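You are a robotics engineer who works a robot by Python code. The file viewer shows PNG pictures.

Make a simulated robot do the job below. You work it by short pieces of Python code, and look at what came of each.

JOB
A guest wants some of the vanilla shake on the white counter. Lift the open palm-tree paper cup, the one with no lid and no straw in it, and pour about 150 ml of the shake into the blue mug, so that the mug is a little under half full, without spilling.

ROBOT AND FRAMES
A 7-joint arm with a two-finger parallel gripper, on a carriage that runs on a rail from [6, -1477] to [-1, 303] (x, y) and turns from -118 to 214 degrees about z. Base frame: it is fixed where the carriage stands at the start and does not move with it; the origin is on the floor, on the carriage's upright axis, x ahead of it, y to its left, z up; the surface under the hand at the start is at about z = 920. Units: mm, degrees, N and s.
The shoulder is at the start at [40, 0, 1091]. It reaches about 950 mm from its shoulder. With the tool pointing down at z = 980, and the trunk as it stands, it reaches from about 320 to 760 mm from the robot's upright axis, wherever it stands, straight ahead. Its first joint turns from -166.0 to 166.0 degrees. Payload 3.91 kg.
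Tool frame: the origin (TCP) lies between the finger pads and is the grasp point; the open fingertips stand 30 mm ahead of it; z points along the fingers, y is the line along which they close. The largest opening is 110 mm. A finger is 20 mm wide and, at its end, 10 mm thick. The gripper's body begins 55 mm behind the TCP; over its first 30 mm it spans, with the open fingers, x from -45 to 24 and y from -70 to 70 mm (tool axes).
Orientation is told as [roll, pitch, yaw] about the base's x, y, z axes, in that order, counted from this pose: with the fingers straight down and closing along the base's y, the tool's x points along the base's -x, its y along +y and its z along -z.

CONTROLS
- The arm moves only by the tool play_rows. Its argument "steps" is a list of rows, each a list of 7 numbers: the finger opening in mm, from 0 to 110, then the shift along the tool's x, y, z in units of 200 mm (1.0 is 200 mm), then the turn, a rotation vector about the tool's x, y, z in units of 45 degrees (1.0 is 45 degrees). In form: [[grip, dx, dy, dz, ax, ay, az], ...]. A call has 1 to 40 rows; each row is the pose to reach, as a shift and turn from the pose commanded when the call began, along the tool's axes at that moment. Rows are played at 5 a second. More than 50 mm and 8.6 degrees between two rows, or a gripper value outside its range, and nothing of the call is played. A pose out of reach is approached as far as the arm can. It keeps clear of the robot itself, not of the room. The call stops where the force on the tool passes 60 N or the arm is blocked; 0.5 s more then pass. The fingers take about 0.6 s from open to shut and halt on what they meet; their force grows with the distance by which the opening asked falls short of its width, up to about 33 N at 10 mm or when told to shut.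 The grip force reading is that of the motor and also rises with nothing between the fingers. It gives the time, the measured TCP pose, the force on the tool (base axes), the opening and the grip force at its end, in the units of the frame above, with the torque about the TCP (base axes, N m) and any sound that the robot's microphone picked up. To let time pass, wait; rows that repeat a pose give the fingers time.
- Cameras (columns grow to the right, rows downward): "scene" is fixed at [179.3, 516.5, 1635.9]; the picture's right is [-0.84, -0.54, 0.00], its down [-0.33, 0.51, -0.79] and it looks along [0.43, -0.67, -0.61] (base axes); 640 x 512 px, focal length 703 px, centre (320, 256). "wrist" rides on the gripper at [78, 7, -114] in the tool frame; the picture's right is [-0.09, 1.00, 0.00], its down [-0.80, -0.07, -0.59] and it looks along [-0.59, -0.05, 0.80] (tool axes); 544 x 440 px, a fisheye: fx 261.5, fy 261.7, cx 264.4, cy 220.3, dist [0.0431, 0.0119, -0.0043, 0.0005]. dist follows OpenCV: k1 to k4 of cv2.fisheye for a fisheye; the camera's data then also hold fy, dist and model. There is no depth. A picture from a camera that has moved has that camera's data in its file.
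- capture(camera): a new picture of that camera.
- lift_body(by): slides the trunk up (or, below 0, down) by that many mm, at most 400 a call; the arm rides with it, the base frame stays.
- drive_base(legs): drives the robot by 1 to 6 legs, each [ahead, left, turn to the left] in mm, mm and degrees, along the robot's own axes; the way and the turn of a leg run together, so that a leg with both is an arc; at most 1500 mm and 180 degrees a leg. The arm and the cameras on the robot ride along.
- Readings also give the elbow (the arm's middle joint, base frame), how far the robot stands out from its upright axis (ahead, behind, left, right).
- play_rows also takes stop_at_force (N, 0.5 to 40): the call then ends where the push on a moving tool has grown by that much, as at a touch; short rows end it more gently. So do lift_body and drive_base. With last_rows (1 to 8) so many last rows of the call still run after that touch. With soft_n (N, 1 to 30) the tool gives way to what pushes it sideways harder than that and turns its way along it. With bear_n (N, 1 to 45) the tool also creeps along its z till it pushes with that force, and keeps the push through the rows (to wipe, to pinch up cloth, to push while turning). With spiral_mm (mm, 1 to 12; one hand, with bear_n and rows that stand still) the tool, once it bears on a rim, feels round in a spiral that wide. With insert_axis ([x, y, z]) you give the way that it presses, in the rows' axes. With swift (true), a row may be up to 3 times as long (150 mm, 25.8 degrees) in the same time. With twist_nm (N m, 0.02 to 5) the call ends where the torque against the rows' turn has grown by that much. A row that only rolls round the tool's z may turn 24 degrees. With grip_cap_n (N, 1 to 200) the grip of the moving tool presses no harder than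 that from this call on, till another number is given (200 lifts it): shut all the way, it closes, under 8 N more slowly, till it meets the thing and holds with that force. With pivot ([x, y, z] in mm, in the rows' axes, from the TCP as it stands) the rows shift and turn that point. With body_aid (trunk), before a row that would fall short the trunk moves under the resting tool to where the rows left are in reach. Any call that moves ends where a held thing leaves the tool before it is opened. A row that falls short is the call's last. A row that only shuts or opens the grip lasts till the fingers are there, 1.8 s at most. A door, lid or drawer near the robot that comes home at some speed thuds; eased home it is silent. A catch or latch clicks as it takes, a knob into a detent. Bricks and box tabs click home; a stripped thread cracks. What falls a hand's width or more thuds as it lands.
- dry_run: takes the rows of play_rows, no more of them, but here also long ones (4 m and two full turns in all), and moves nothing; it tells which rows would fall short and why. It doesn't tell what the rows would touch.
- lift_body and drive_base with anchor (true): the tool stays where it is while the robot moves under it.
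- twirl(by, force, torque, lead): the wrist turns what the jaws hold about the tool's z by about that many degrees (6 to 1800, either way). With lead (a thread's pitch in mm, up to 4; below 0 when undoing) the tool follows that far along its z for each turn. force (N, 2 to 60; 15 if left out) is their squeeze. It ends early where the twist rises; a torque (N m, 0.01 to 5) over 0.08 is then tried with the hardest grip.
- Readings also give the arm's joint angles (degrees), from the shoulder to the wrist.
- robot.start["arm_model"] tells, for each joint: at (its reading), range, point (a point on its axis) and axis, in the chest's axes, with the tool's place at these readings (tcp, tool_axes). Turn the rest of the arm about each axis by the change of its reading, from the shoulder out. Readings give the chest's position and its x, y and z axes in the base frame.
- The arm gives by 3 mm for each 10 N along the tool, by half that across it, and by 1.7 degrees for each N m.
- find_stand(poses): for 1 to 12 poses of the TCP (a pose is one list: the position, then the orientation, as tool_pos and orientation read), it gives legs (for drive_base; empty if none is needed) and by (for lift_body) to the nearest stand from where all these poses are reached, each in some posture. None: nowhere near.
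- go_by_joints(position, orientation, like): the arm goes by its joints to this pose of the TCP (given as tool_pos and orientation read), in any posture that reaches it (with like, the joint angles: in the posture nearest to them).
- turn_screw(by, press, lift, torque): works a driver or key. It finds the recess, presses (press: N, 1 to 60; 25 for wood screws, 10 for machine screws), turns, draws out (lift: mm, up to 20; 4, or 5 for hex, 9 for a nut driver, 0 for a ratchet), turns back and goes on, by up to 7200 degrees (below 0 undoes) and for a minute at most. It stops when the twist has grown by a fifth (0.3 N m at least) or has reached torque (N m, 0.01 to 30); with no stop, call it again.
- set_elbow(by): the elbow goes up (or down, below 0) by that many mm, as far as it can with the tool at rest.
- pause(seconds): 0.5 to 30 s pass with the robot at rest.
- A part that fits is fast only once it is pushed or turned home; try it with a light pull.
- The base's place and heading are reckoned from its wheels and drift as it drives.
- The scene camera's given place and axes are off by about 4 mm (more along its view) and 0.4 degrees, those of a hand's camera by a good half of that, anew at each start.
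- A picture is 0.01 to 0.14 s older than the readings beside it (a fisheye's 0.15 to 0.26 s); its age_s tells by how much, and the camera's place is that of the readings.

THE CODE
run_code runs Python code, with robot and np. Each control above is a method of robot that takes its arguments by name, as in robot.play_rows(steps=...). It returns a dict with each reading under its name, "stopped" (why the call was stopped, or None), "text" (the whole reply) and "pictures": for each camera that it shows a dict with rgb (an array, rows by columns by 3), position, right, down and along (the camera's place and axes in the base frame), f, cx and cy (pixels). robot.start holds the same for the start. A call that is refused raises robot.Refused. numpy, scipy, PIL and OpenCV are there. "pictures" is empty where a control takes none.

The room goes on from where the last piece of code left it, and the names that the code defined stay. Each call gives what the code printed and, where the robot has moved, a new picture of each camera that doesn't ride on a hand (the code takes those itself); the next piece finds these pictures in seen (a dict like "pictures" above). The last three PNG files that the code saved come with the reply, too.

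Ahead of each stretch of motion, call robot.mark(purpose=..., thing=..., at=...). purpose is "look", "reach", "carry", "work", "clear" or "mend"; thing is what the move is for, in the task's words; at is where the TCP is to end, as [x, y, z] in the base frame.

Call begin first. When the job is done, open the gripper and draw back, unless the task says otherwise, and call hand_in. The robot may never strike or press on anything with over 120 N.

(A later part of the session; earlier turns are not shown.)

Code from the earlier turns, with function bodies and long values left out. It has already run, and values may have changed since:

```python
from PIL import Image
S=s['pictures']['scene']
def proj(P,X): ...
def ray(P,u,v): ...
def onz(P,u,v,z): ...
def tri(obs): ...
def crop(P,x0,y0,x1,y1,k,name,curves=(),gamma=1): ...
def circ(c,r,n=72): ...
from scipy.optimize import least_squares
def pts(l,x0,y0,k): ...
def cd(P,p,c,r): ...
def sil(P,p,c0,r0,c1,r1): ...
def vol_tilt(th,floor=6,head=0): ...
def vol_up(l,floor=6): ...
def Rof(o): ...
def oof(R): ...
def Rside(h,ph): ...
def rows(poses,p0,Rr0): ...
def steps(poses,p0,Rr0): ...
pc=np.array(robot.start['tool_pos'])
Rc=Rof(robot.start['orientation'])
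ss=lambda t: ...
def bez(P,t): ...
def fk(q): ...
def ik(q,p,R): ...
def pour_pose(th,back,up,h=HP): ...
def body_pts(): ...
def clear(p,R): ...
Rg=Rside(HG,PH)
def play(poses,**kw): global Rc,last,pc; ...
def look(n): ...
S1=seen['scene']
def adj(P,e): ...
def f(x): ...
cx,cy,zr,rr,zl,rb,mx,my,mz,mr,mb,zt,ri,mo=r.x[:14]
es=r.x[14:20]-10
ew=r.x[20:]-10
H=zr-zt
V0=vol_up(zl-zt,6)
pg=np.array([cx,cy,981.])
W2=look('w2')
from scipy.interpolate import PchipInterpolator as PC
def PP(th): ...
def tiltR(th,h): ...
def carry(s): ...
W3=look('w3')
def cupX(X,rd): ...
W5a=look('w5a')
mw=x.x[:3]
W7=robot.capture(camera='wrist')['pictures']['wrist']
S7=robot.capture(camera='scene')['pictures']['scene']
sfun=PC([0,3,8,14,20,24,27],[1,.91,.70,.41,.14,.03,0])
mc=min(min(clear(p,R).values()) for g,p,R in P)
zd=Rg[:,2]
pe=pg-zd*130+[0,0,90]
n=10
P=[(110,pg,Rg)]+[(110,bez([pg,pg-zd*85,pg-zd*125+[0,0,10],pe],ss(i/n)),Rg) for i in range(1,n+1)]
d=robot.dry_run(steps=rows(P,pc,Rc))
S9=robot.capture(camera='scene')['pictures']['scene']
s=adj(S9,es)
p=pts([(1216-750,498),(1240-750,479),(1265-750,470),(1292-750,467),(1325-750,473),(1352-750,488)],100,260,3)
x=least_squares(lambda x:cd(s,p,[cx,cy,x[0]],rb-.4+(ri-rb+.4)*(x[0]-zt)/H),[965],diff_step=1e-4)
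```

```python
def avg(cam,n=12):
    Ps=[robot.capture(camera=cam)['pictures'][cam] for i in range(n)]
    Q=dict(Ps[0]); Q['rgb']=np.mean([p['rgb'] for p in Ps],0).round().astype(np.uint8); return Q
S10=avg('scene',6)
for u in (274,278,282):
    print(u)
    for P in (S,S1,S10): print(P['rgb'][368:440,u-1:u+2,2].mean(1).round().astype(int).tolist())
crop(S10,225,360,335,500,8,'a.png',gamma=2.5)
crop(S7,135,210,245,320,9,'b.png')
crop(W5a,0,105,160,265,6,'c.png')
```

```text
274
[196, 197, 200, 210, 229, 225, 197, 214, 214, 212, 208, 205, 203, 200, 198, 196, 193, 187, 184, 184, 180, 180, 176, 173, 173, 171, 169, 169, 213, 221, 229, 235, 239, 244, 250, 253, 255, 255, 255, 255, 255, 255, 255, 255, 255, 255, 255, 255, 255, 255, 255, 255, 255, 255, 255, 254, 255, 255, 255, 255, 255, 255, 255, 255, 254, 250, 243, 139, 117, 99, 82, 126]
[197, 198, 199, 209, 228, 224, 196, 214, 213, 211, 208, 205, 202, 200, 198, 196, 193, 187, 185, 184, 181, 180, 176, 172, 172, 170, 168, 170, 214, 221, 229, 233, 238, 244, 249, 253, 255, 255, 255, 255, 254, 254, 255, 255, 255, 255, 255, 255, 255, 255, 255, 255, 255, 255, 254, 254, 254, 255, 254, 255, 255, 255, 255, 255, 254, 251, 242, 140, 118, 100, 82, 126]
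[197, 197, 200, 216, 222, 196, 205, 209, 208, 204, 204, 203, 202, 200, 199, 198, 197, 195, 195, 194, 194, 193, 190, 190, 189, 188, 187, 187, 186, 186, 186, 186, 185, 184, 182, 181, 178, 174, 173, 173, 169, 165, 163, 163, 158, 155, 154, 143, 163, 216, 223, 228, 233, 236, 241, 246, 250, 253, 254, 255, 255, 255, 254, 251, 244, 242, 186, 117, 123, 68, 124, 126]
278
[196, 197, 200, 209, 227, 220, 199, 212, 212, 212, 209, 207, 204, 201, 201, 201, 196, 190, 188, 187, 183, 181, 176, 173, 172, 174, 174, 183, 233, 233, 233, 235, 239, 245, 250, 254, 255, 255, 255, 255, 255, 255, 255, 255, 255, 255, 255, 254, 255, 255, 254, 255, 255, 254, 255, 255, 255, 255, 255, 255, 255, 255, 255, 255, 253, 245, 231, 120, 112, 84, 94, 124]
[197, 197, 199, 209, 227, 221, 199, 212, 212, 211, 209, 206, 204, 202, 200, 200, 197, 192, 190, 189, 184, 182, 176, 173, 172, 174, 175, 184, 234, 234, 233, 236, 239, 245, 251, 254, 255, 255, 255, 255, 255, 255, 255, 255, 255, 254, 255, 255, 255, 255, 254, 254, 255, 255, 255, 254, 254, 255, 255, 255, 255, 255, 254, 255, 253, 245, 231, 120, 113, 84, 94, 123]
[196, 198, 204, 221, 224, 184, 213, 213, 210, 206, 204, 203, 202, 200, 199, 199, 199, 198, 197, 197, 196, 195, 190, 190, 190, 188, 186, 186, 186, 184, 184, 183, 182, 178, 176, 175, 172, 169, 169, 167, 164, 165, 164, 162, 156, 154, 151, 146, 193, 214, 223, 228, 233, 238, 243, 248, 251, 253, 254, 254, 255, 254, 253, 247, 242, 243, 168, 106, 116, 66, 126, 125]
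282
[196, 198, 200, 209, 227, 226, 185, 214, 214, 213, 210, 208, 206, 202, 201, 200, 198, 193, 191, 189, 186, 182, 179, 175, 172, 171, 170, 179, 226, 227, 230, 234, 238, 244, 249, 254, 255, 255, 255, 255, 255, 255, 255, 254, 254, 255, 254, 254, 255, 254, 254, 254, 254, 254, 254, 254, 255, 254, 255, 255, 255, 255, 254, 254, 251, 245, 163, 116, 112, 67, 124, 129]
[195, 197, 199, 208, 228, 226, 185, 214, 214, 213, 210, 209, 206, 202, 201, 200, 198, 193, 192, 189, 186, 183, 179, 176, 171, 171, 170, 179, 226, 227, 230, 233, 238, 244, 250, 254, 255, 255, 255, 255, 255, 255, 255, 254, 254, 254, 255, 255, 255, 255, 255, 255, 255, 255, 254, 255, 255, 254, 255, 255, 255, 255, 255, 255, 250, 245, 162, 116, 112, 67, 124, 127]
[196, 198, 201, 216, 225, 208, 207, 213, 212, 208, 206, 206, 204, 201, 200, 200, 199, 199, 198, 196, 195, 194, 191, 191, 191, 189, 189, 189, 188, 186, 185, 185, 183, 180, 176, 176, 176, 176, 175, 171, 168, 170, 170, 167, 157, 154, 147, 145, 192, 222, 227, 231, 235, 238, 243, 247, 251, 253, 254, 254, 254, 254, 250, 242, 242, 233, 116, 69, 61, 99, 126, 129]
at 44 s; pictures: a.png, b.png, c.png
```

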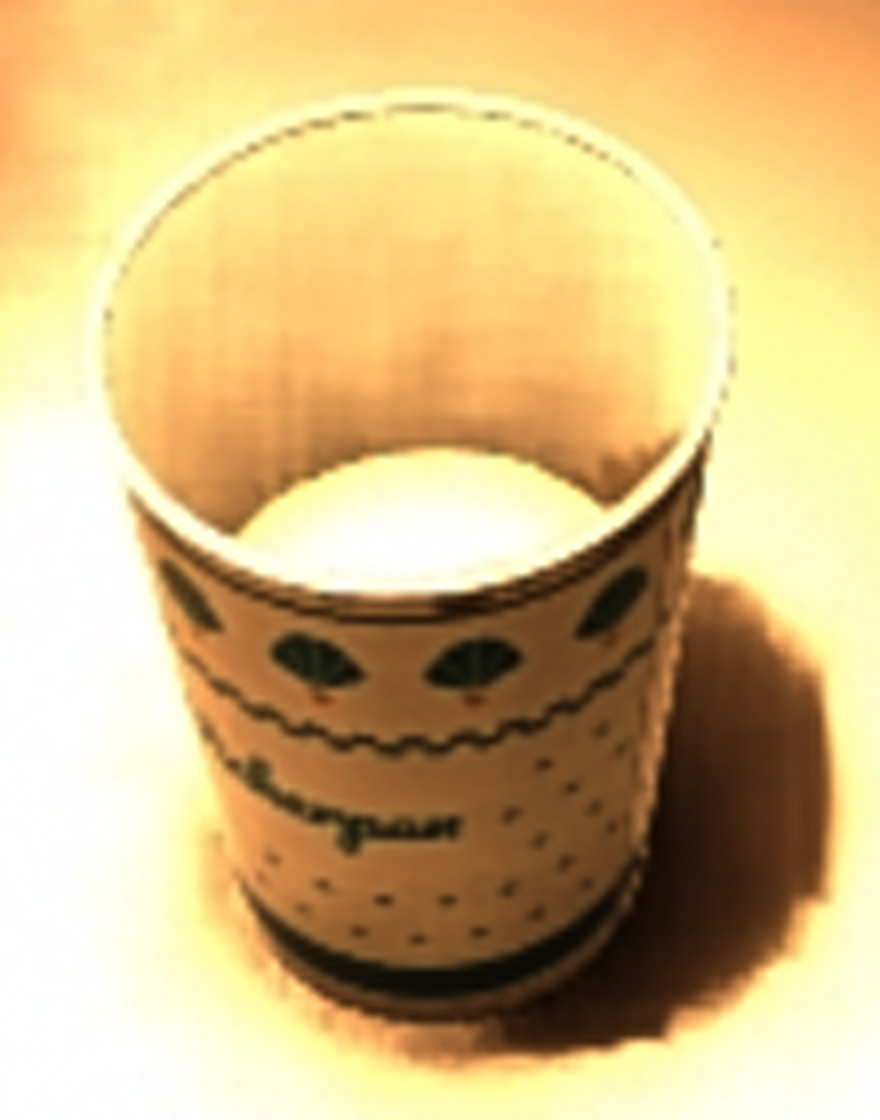

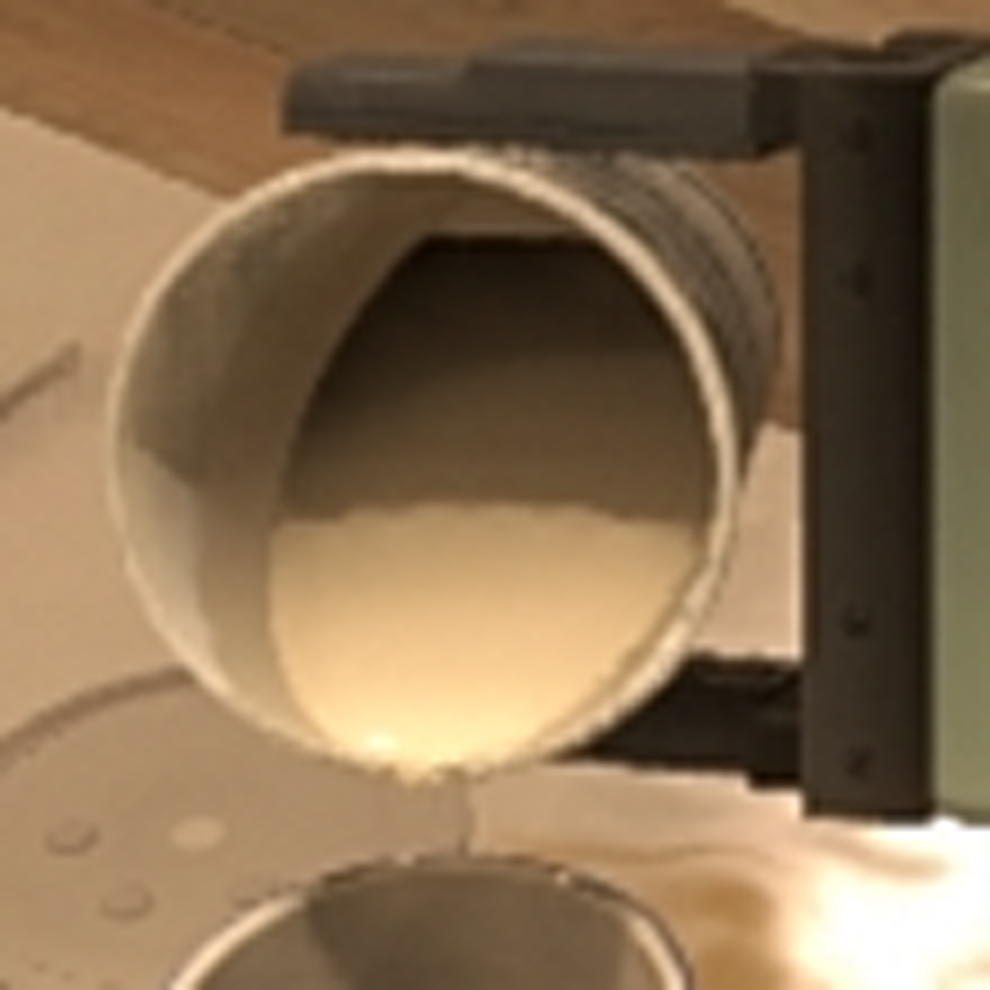

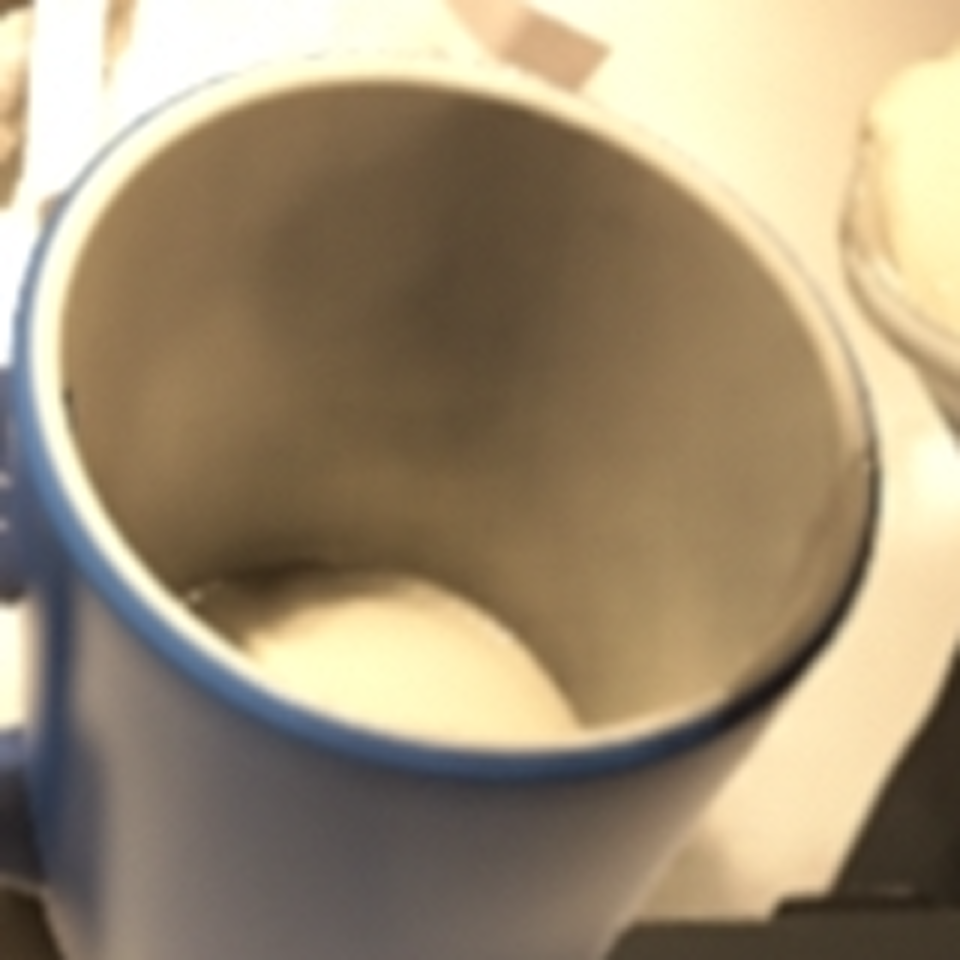

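```python
crop(W3,130,65,390,265,5,'a.png'); crop(W5a,130,65,390,265,5,'b.png',gamma=1.5); crop(W7,130,65,390,265,5,'c.png',gamma=1.5)
```

```text
at 44 s; pictures: a.png, b.png, c.png
```

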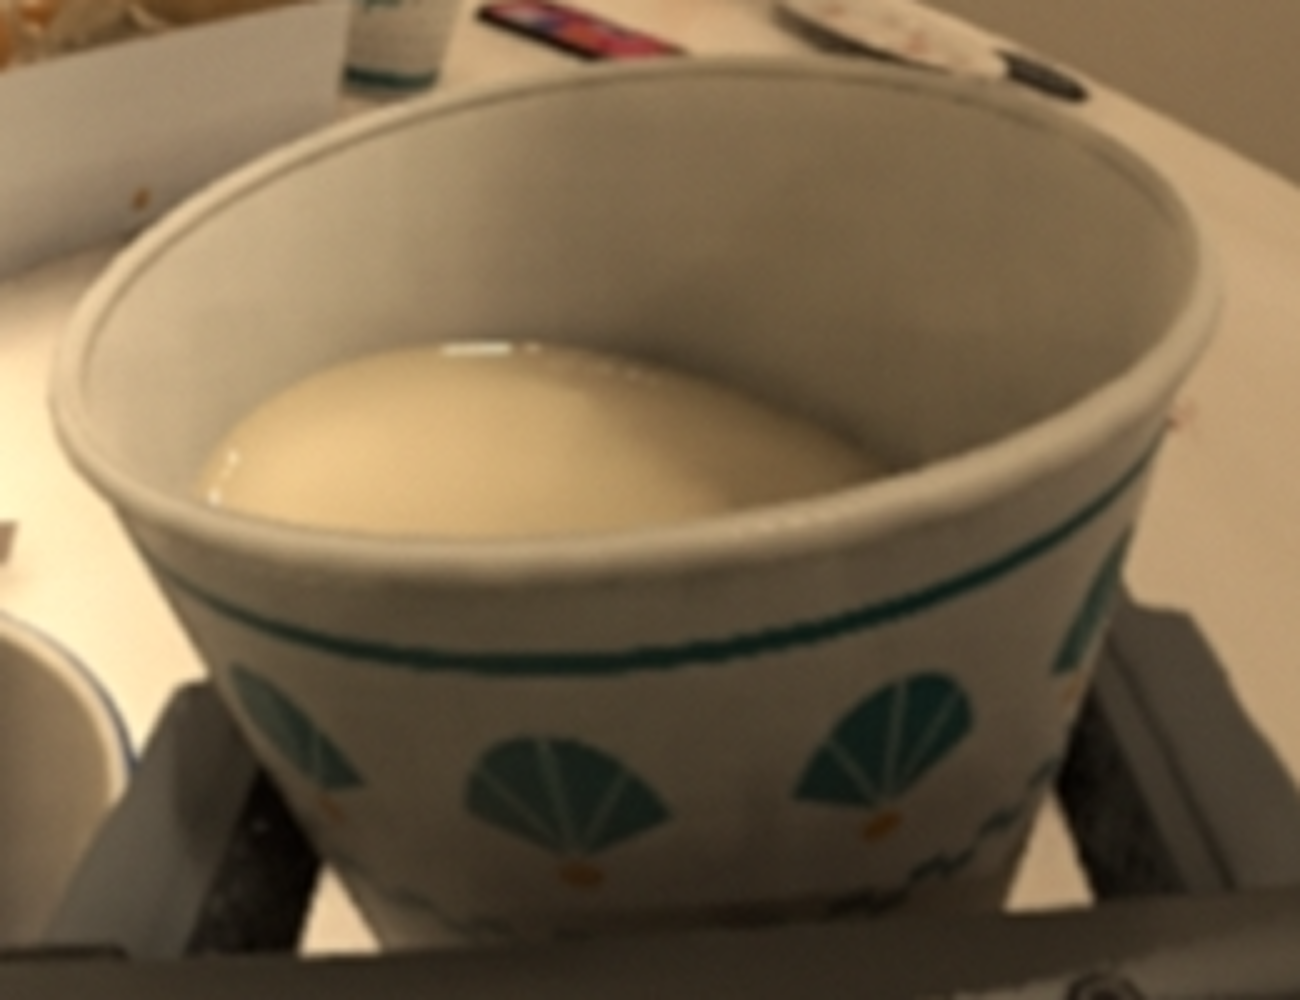

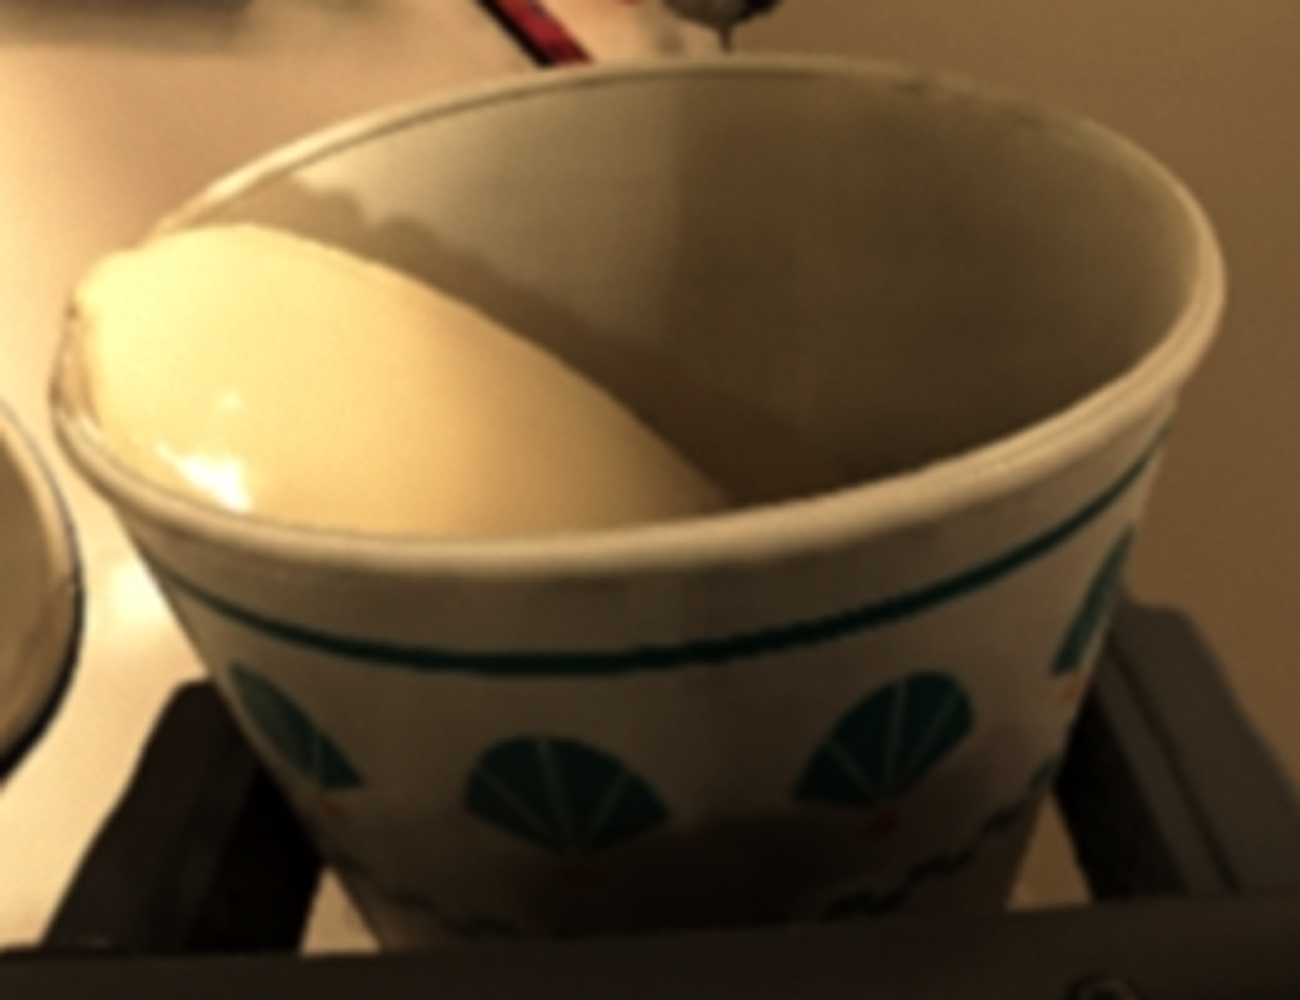

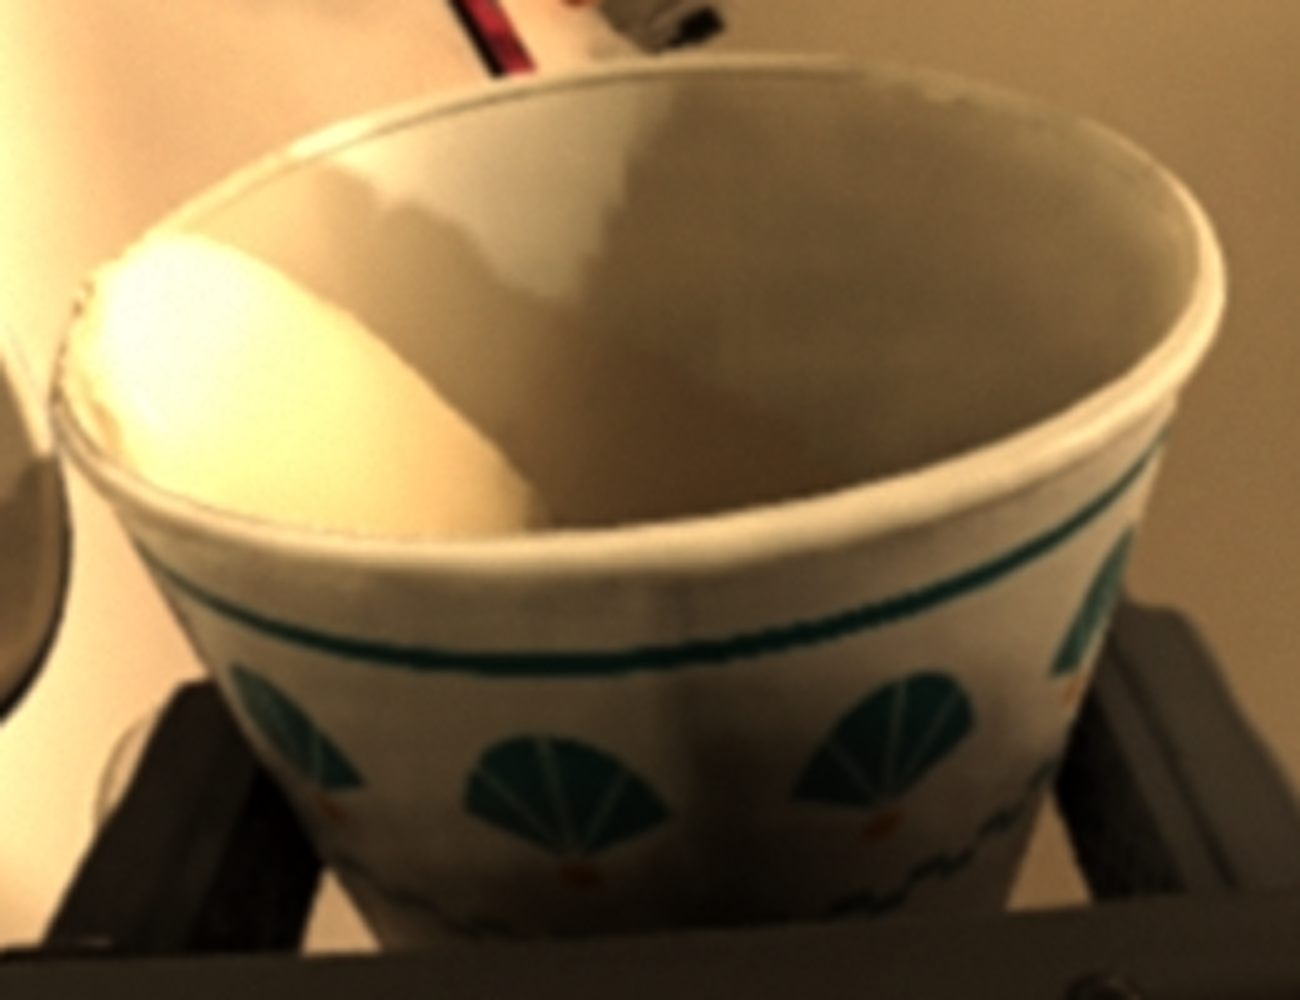

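```python
Rin=lambda h,rb_=rb-.4:rb_+(ri-rb_)*h/H
s=adj(S10,es)
for rb_ in (rb-.4,rb+.8):
    out=[]
    for vr,vl in ((373.9,395.3),(373.1,415.75)):
        top=lambda z,R_:proj(s,circ([cx,cy,z],R_,720))[:,1].min()
        o=vr-top(zr-1,ri)
        out.append(least_squares(lambda x:[top(x[0],Rin(x[0]-zt,rb_))+o-vl],[980],diff_step=1e-4).x[0])
    z=np.linspace(out[1],out[0],50); print('scene',np.round(out,1),np.trapezoid(np.pi*Rin(z-zt,rb_)**2,z)/1000)
# wrist: work in the upright grasp frame (camera W2), gravity turned with the hand
w2=adj(W2,ew); B=lambda P:np.stack([P['right'],P['down'],P['along']],1)
ro=pts([(52,390),(90,280),(200,190),(380,108),(560,68),(730,55),(950,75),(1100,128),(1195,205),(1224,285)],130,65,5)
rn=pts([(90,455),(200,522),(330,552),(500,560),(700,543),(900,500),(1060,440),(1170,370)],130,65,5)
x=least_squares(lambda x:np.r_[cd(w2,ro,x,rr+.6),.5*cd(w2,rn,x,rr-1.2)],[cx,cy,zr-1],diff_step=1e-4); print(x.x,x.fun.round(1)); c0=x.x+[0,0,1-H]
def wall(p):
    o=[]
    for u,v in p:
        d=ray(w2,u,v); t=np.linspace(60,260,4001); X=w2['position']+t[:,None]*d-c0
        ins=np.hypot(X[:,0],X[:,1])<Rin(X[:,2]); o.append(X[np.nonzero(ins)[0][-1]])
    return np.array(o)
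G=np.mgrid[-43:43:.7,-43:43:.7,6.35:H:.7].reshape(3,-1).T; G=G[np.hypot(G[:,0],G[:,1])<Rin(G[:,2])]
for nme,P,p in (('0',W2,pts([(185,325),(250,275),(330,243),(420,231),(520,243),(595,275)],130,60,3)),('20',W3,pts([(205,470),(260,402),(350,358),(480,341),(620,350),(760,395),(880,462)],130,65,5)),('49',W5a,pts([(260,226),(350,252),(450,298),(560,362),(650,430),(725,495)],130,65,5)),('63',W7,pts([(230,247),(300,285),(380,345),(450,408),(520,478),(548,520)],130,65,5))):
    up=B(w2)@B(adj(P,ew)).T@[0,0,1]; h=wall(p)@up
    print(nme,h.round(1),'vol',round((G@up<h.mean()).sum()*.343/1000,1))
l5=pts([(190,595),(260,570),(350,567),(420,577),(480,612),(540,670),(582,722)],0,105,6)
x=least_squares(lambda x:cd(adj(W5a,ew),l5,[mw[0],mw[1],x[0]],x[1]),[940,34],diff_step=1e-4); print('49deg mug',mw[2]-x.x[0],x.x[1],x.fun.round(1))
```

```text
scene [1004.5  971.3] 142.6637179213642
scene [1004.2  970.5] 148.0766654075698
[ 502.96987709  104.14856979 1036.92789987] [ 2.  -0.4 -0.7 -1.1 -0.8 -0.7 -0.9 -0.4  0.7  1.1 -0.5 -0.7 -0.8 -0.7
 -0.5 -0.3 -0.3 -0.9]
0 [78.8 78.6 78.7 78.7 78.8 79.4] vol 276.4
20 [73.4 73.8 73.9 73.7 74.2 73.8 73.4] vol 276.8
49 [43.8 43.8 44.  44.5 44.7 44.9] vol 235.7
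63 [14.1 14.4 14.5 14.6 14.7 13.8] vol 120.3
49deg mug 78.73022099217087 33.44225179185016 [ 1.   0.8  0.6 -0.8 -0.4 -0.  -1.2]
at 44 s; pictures: none, as the robot has not moved
```

Request:
hand_in()

```text
Handed in.
```

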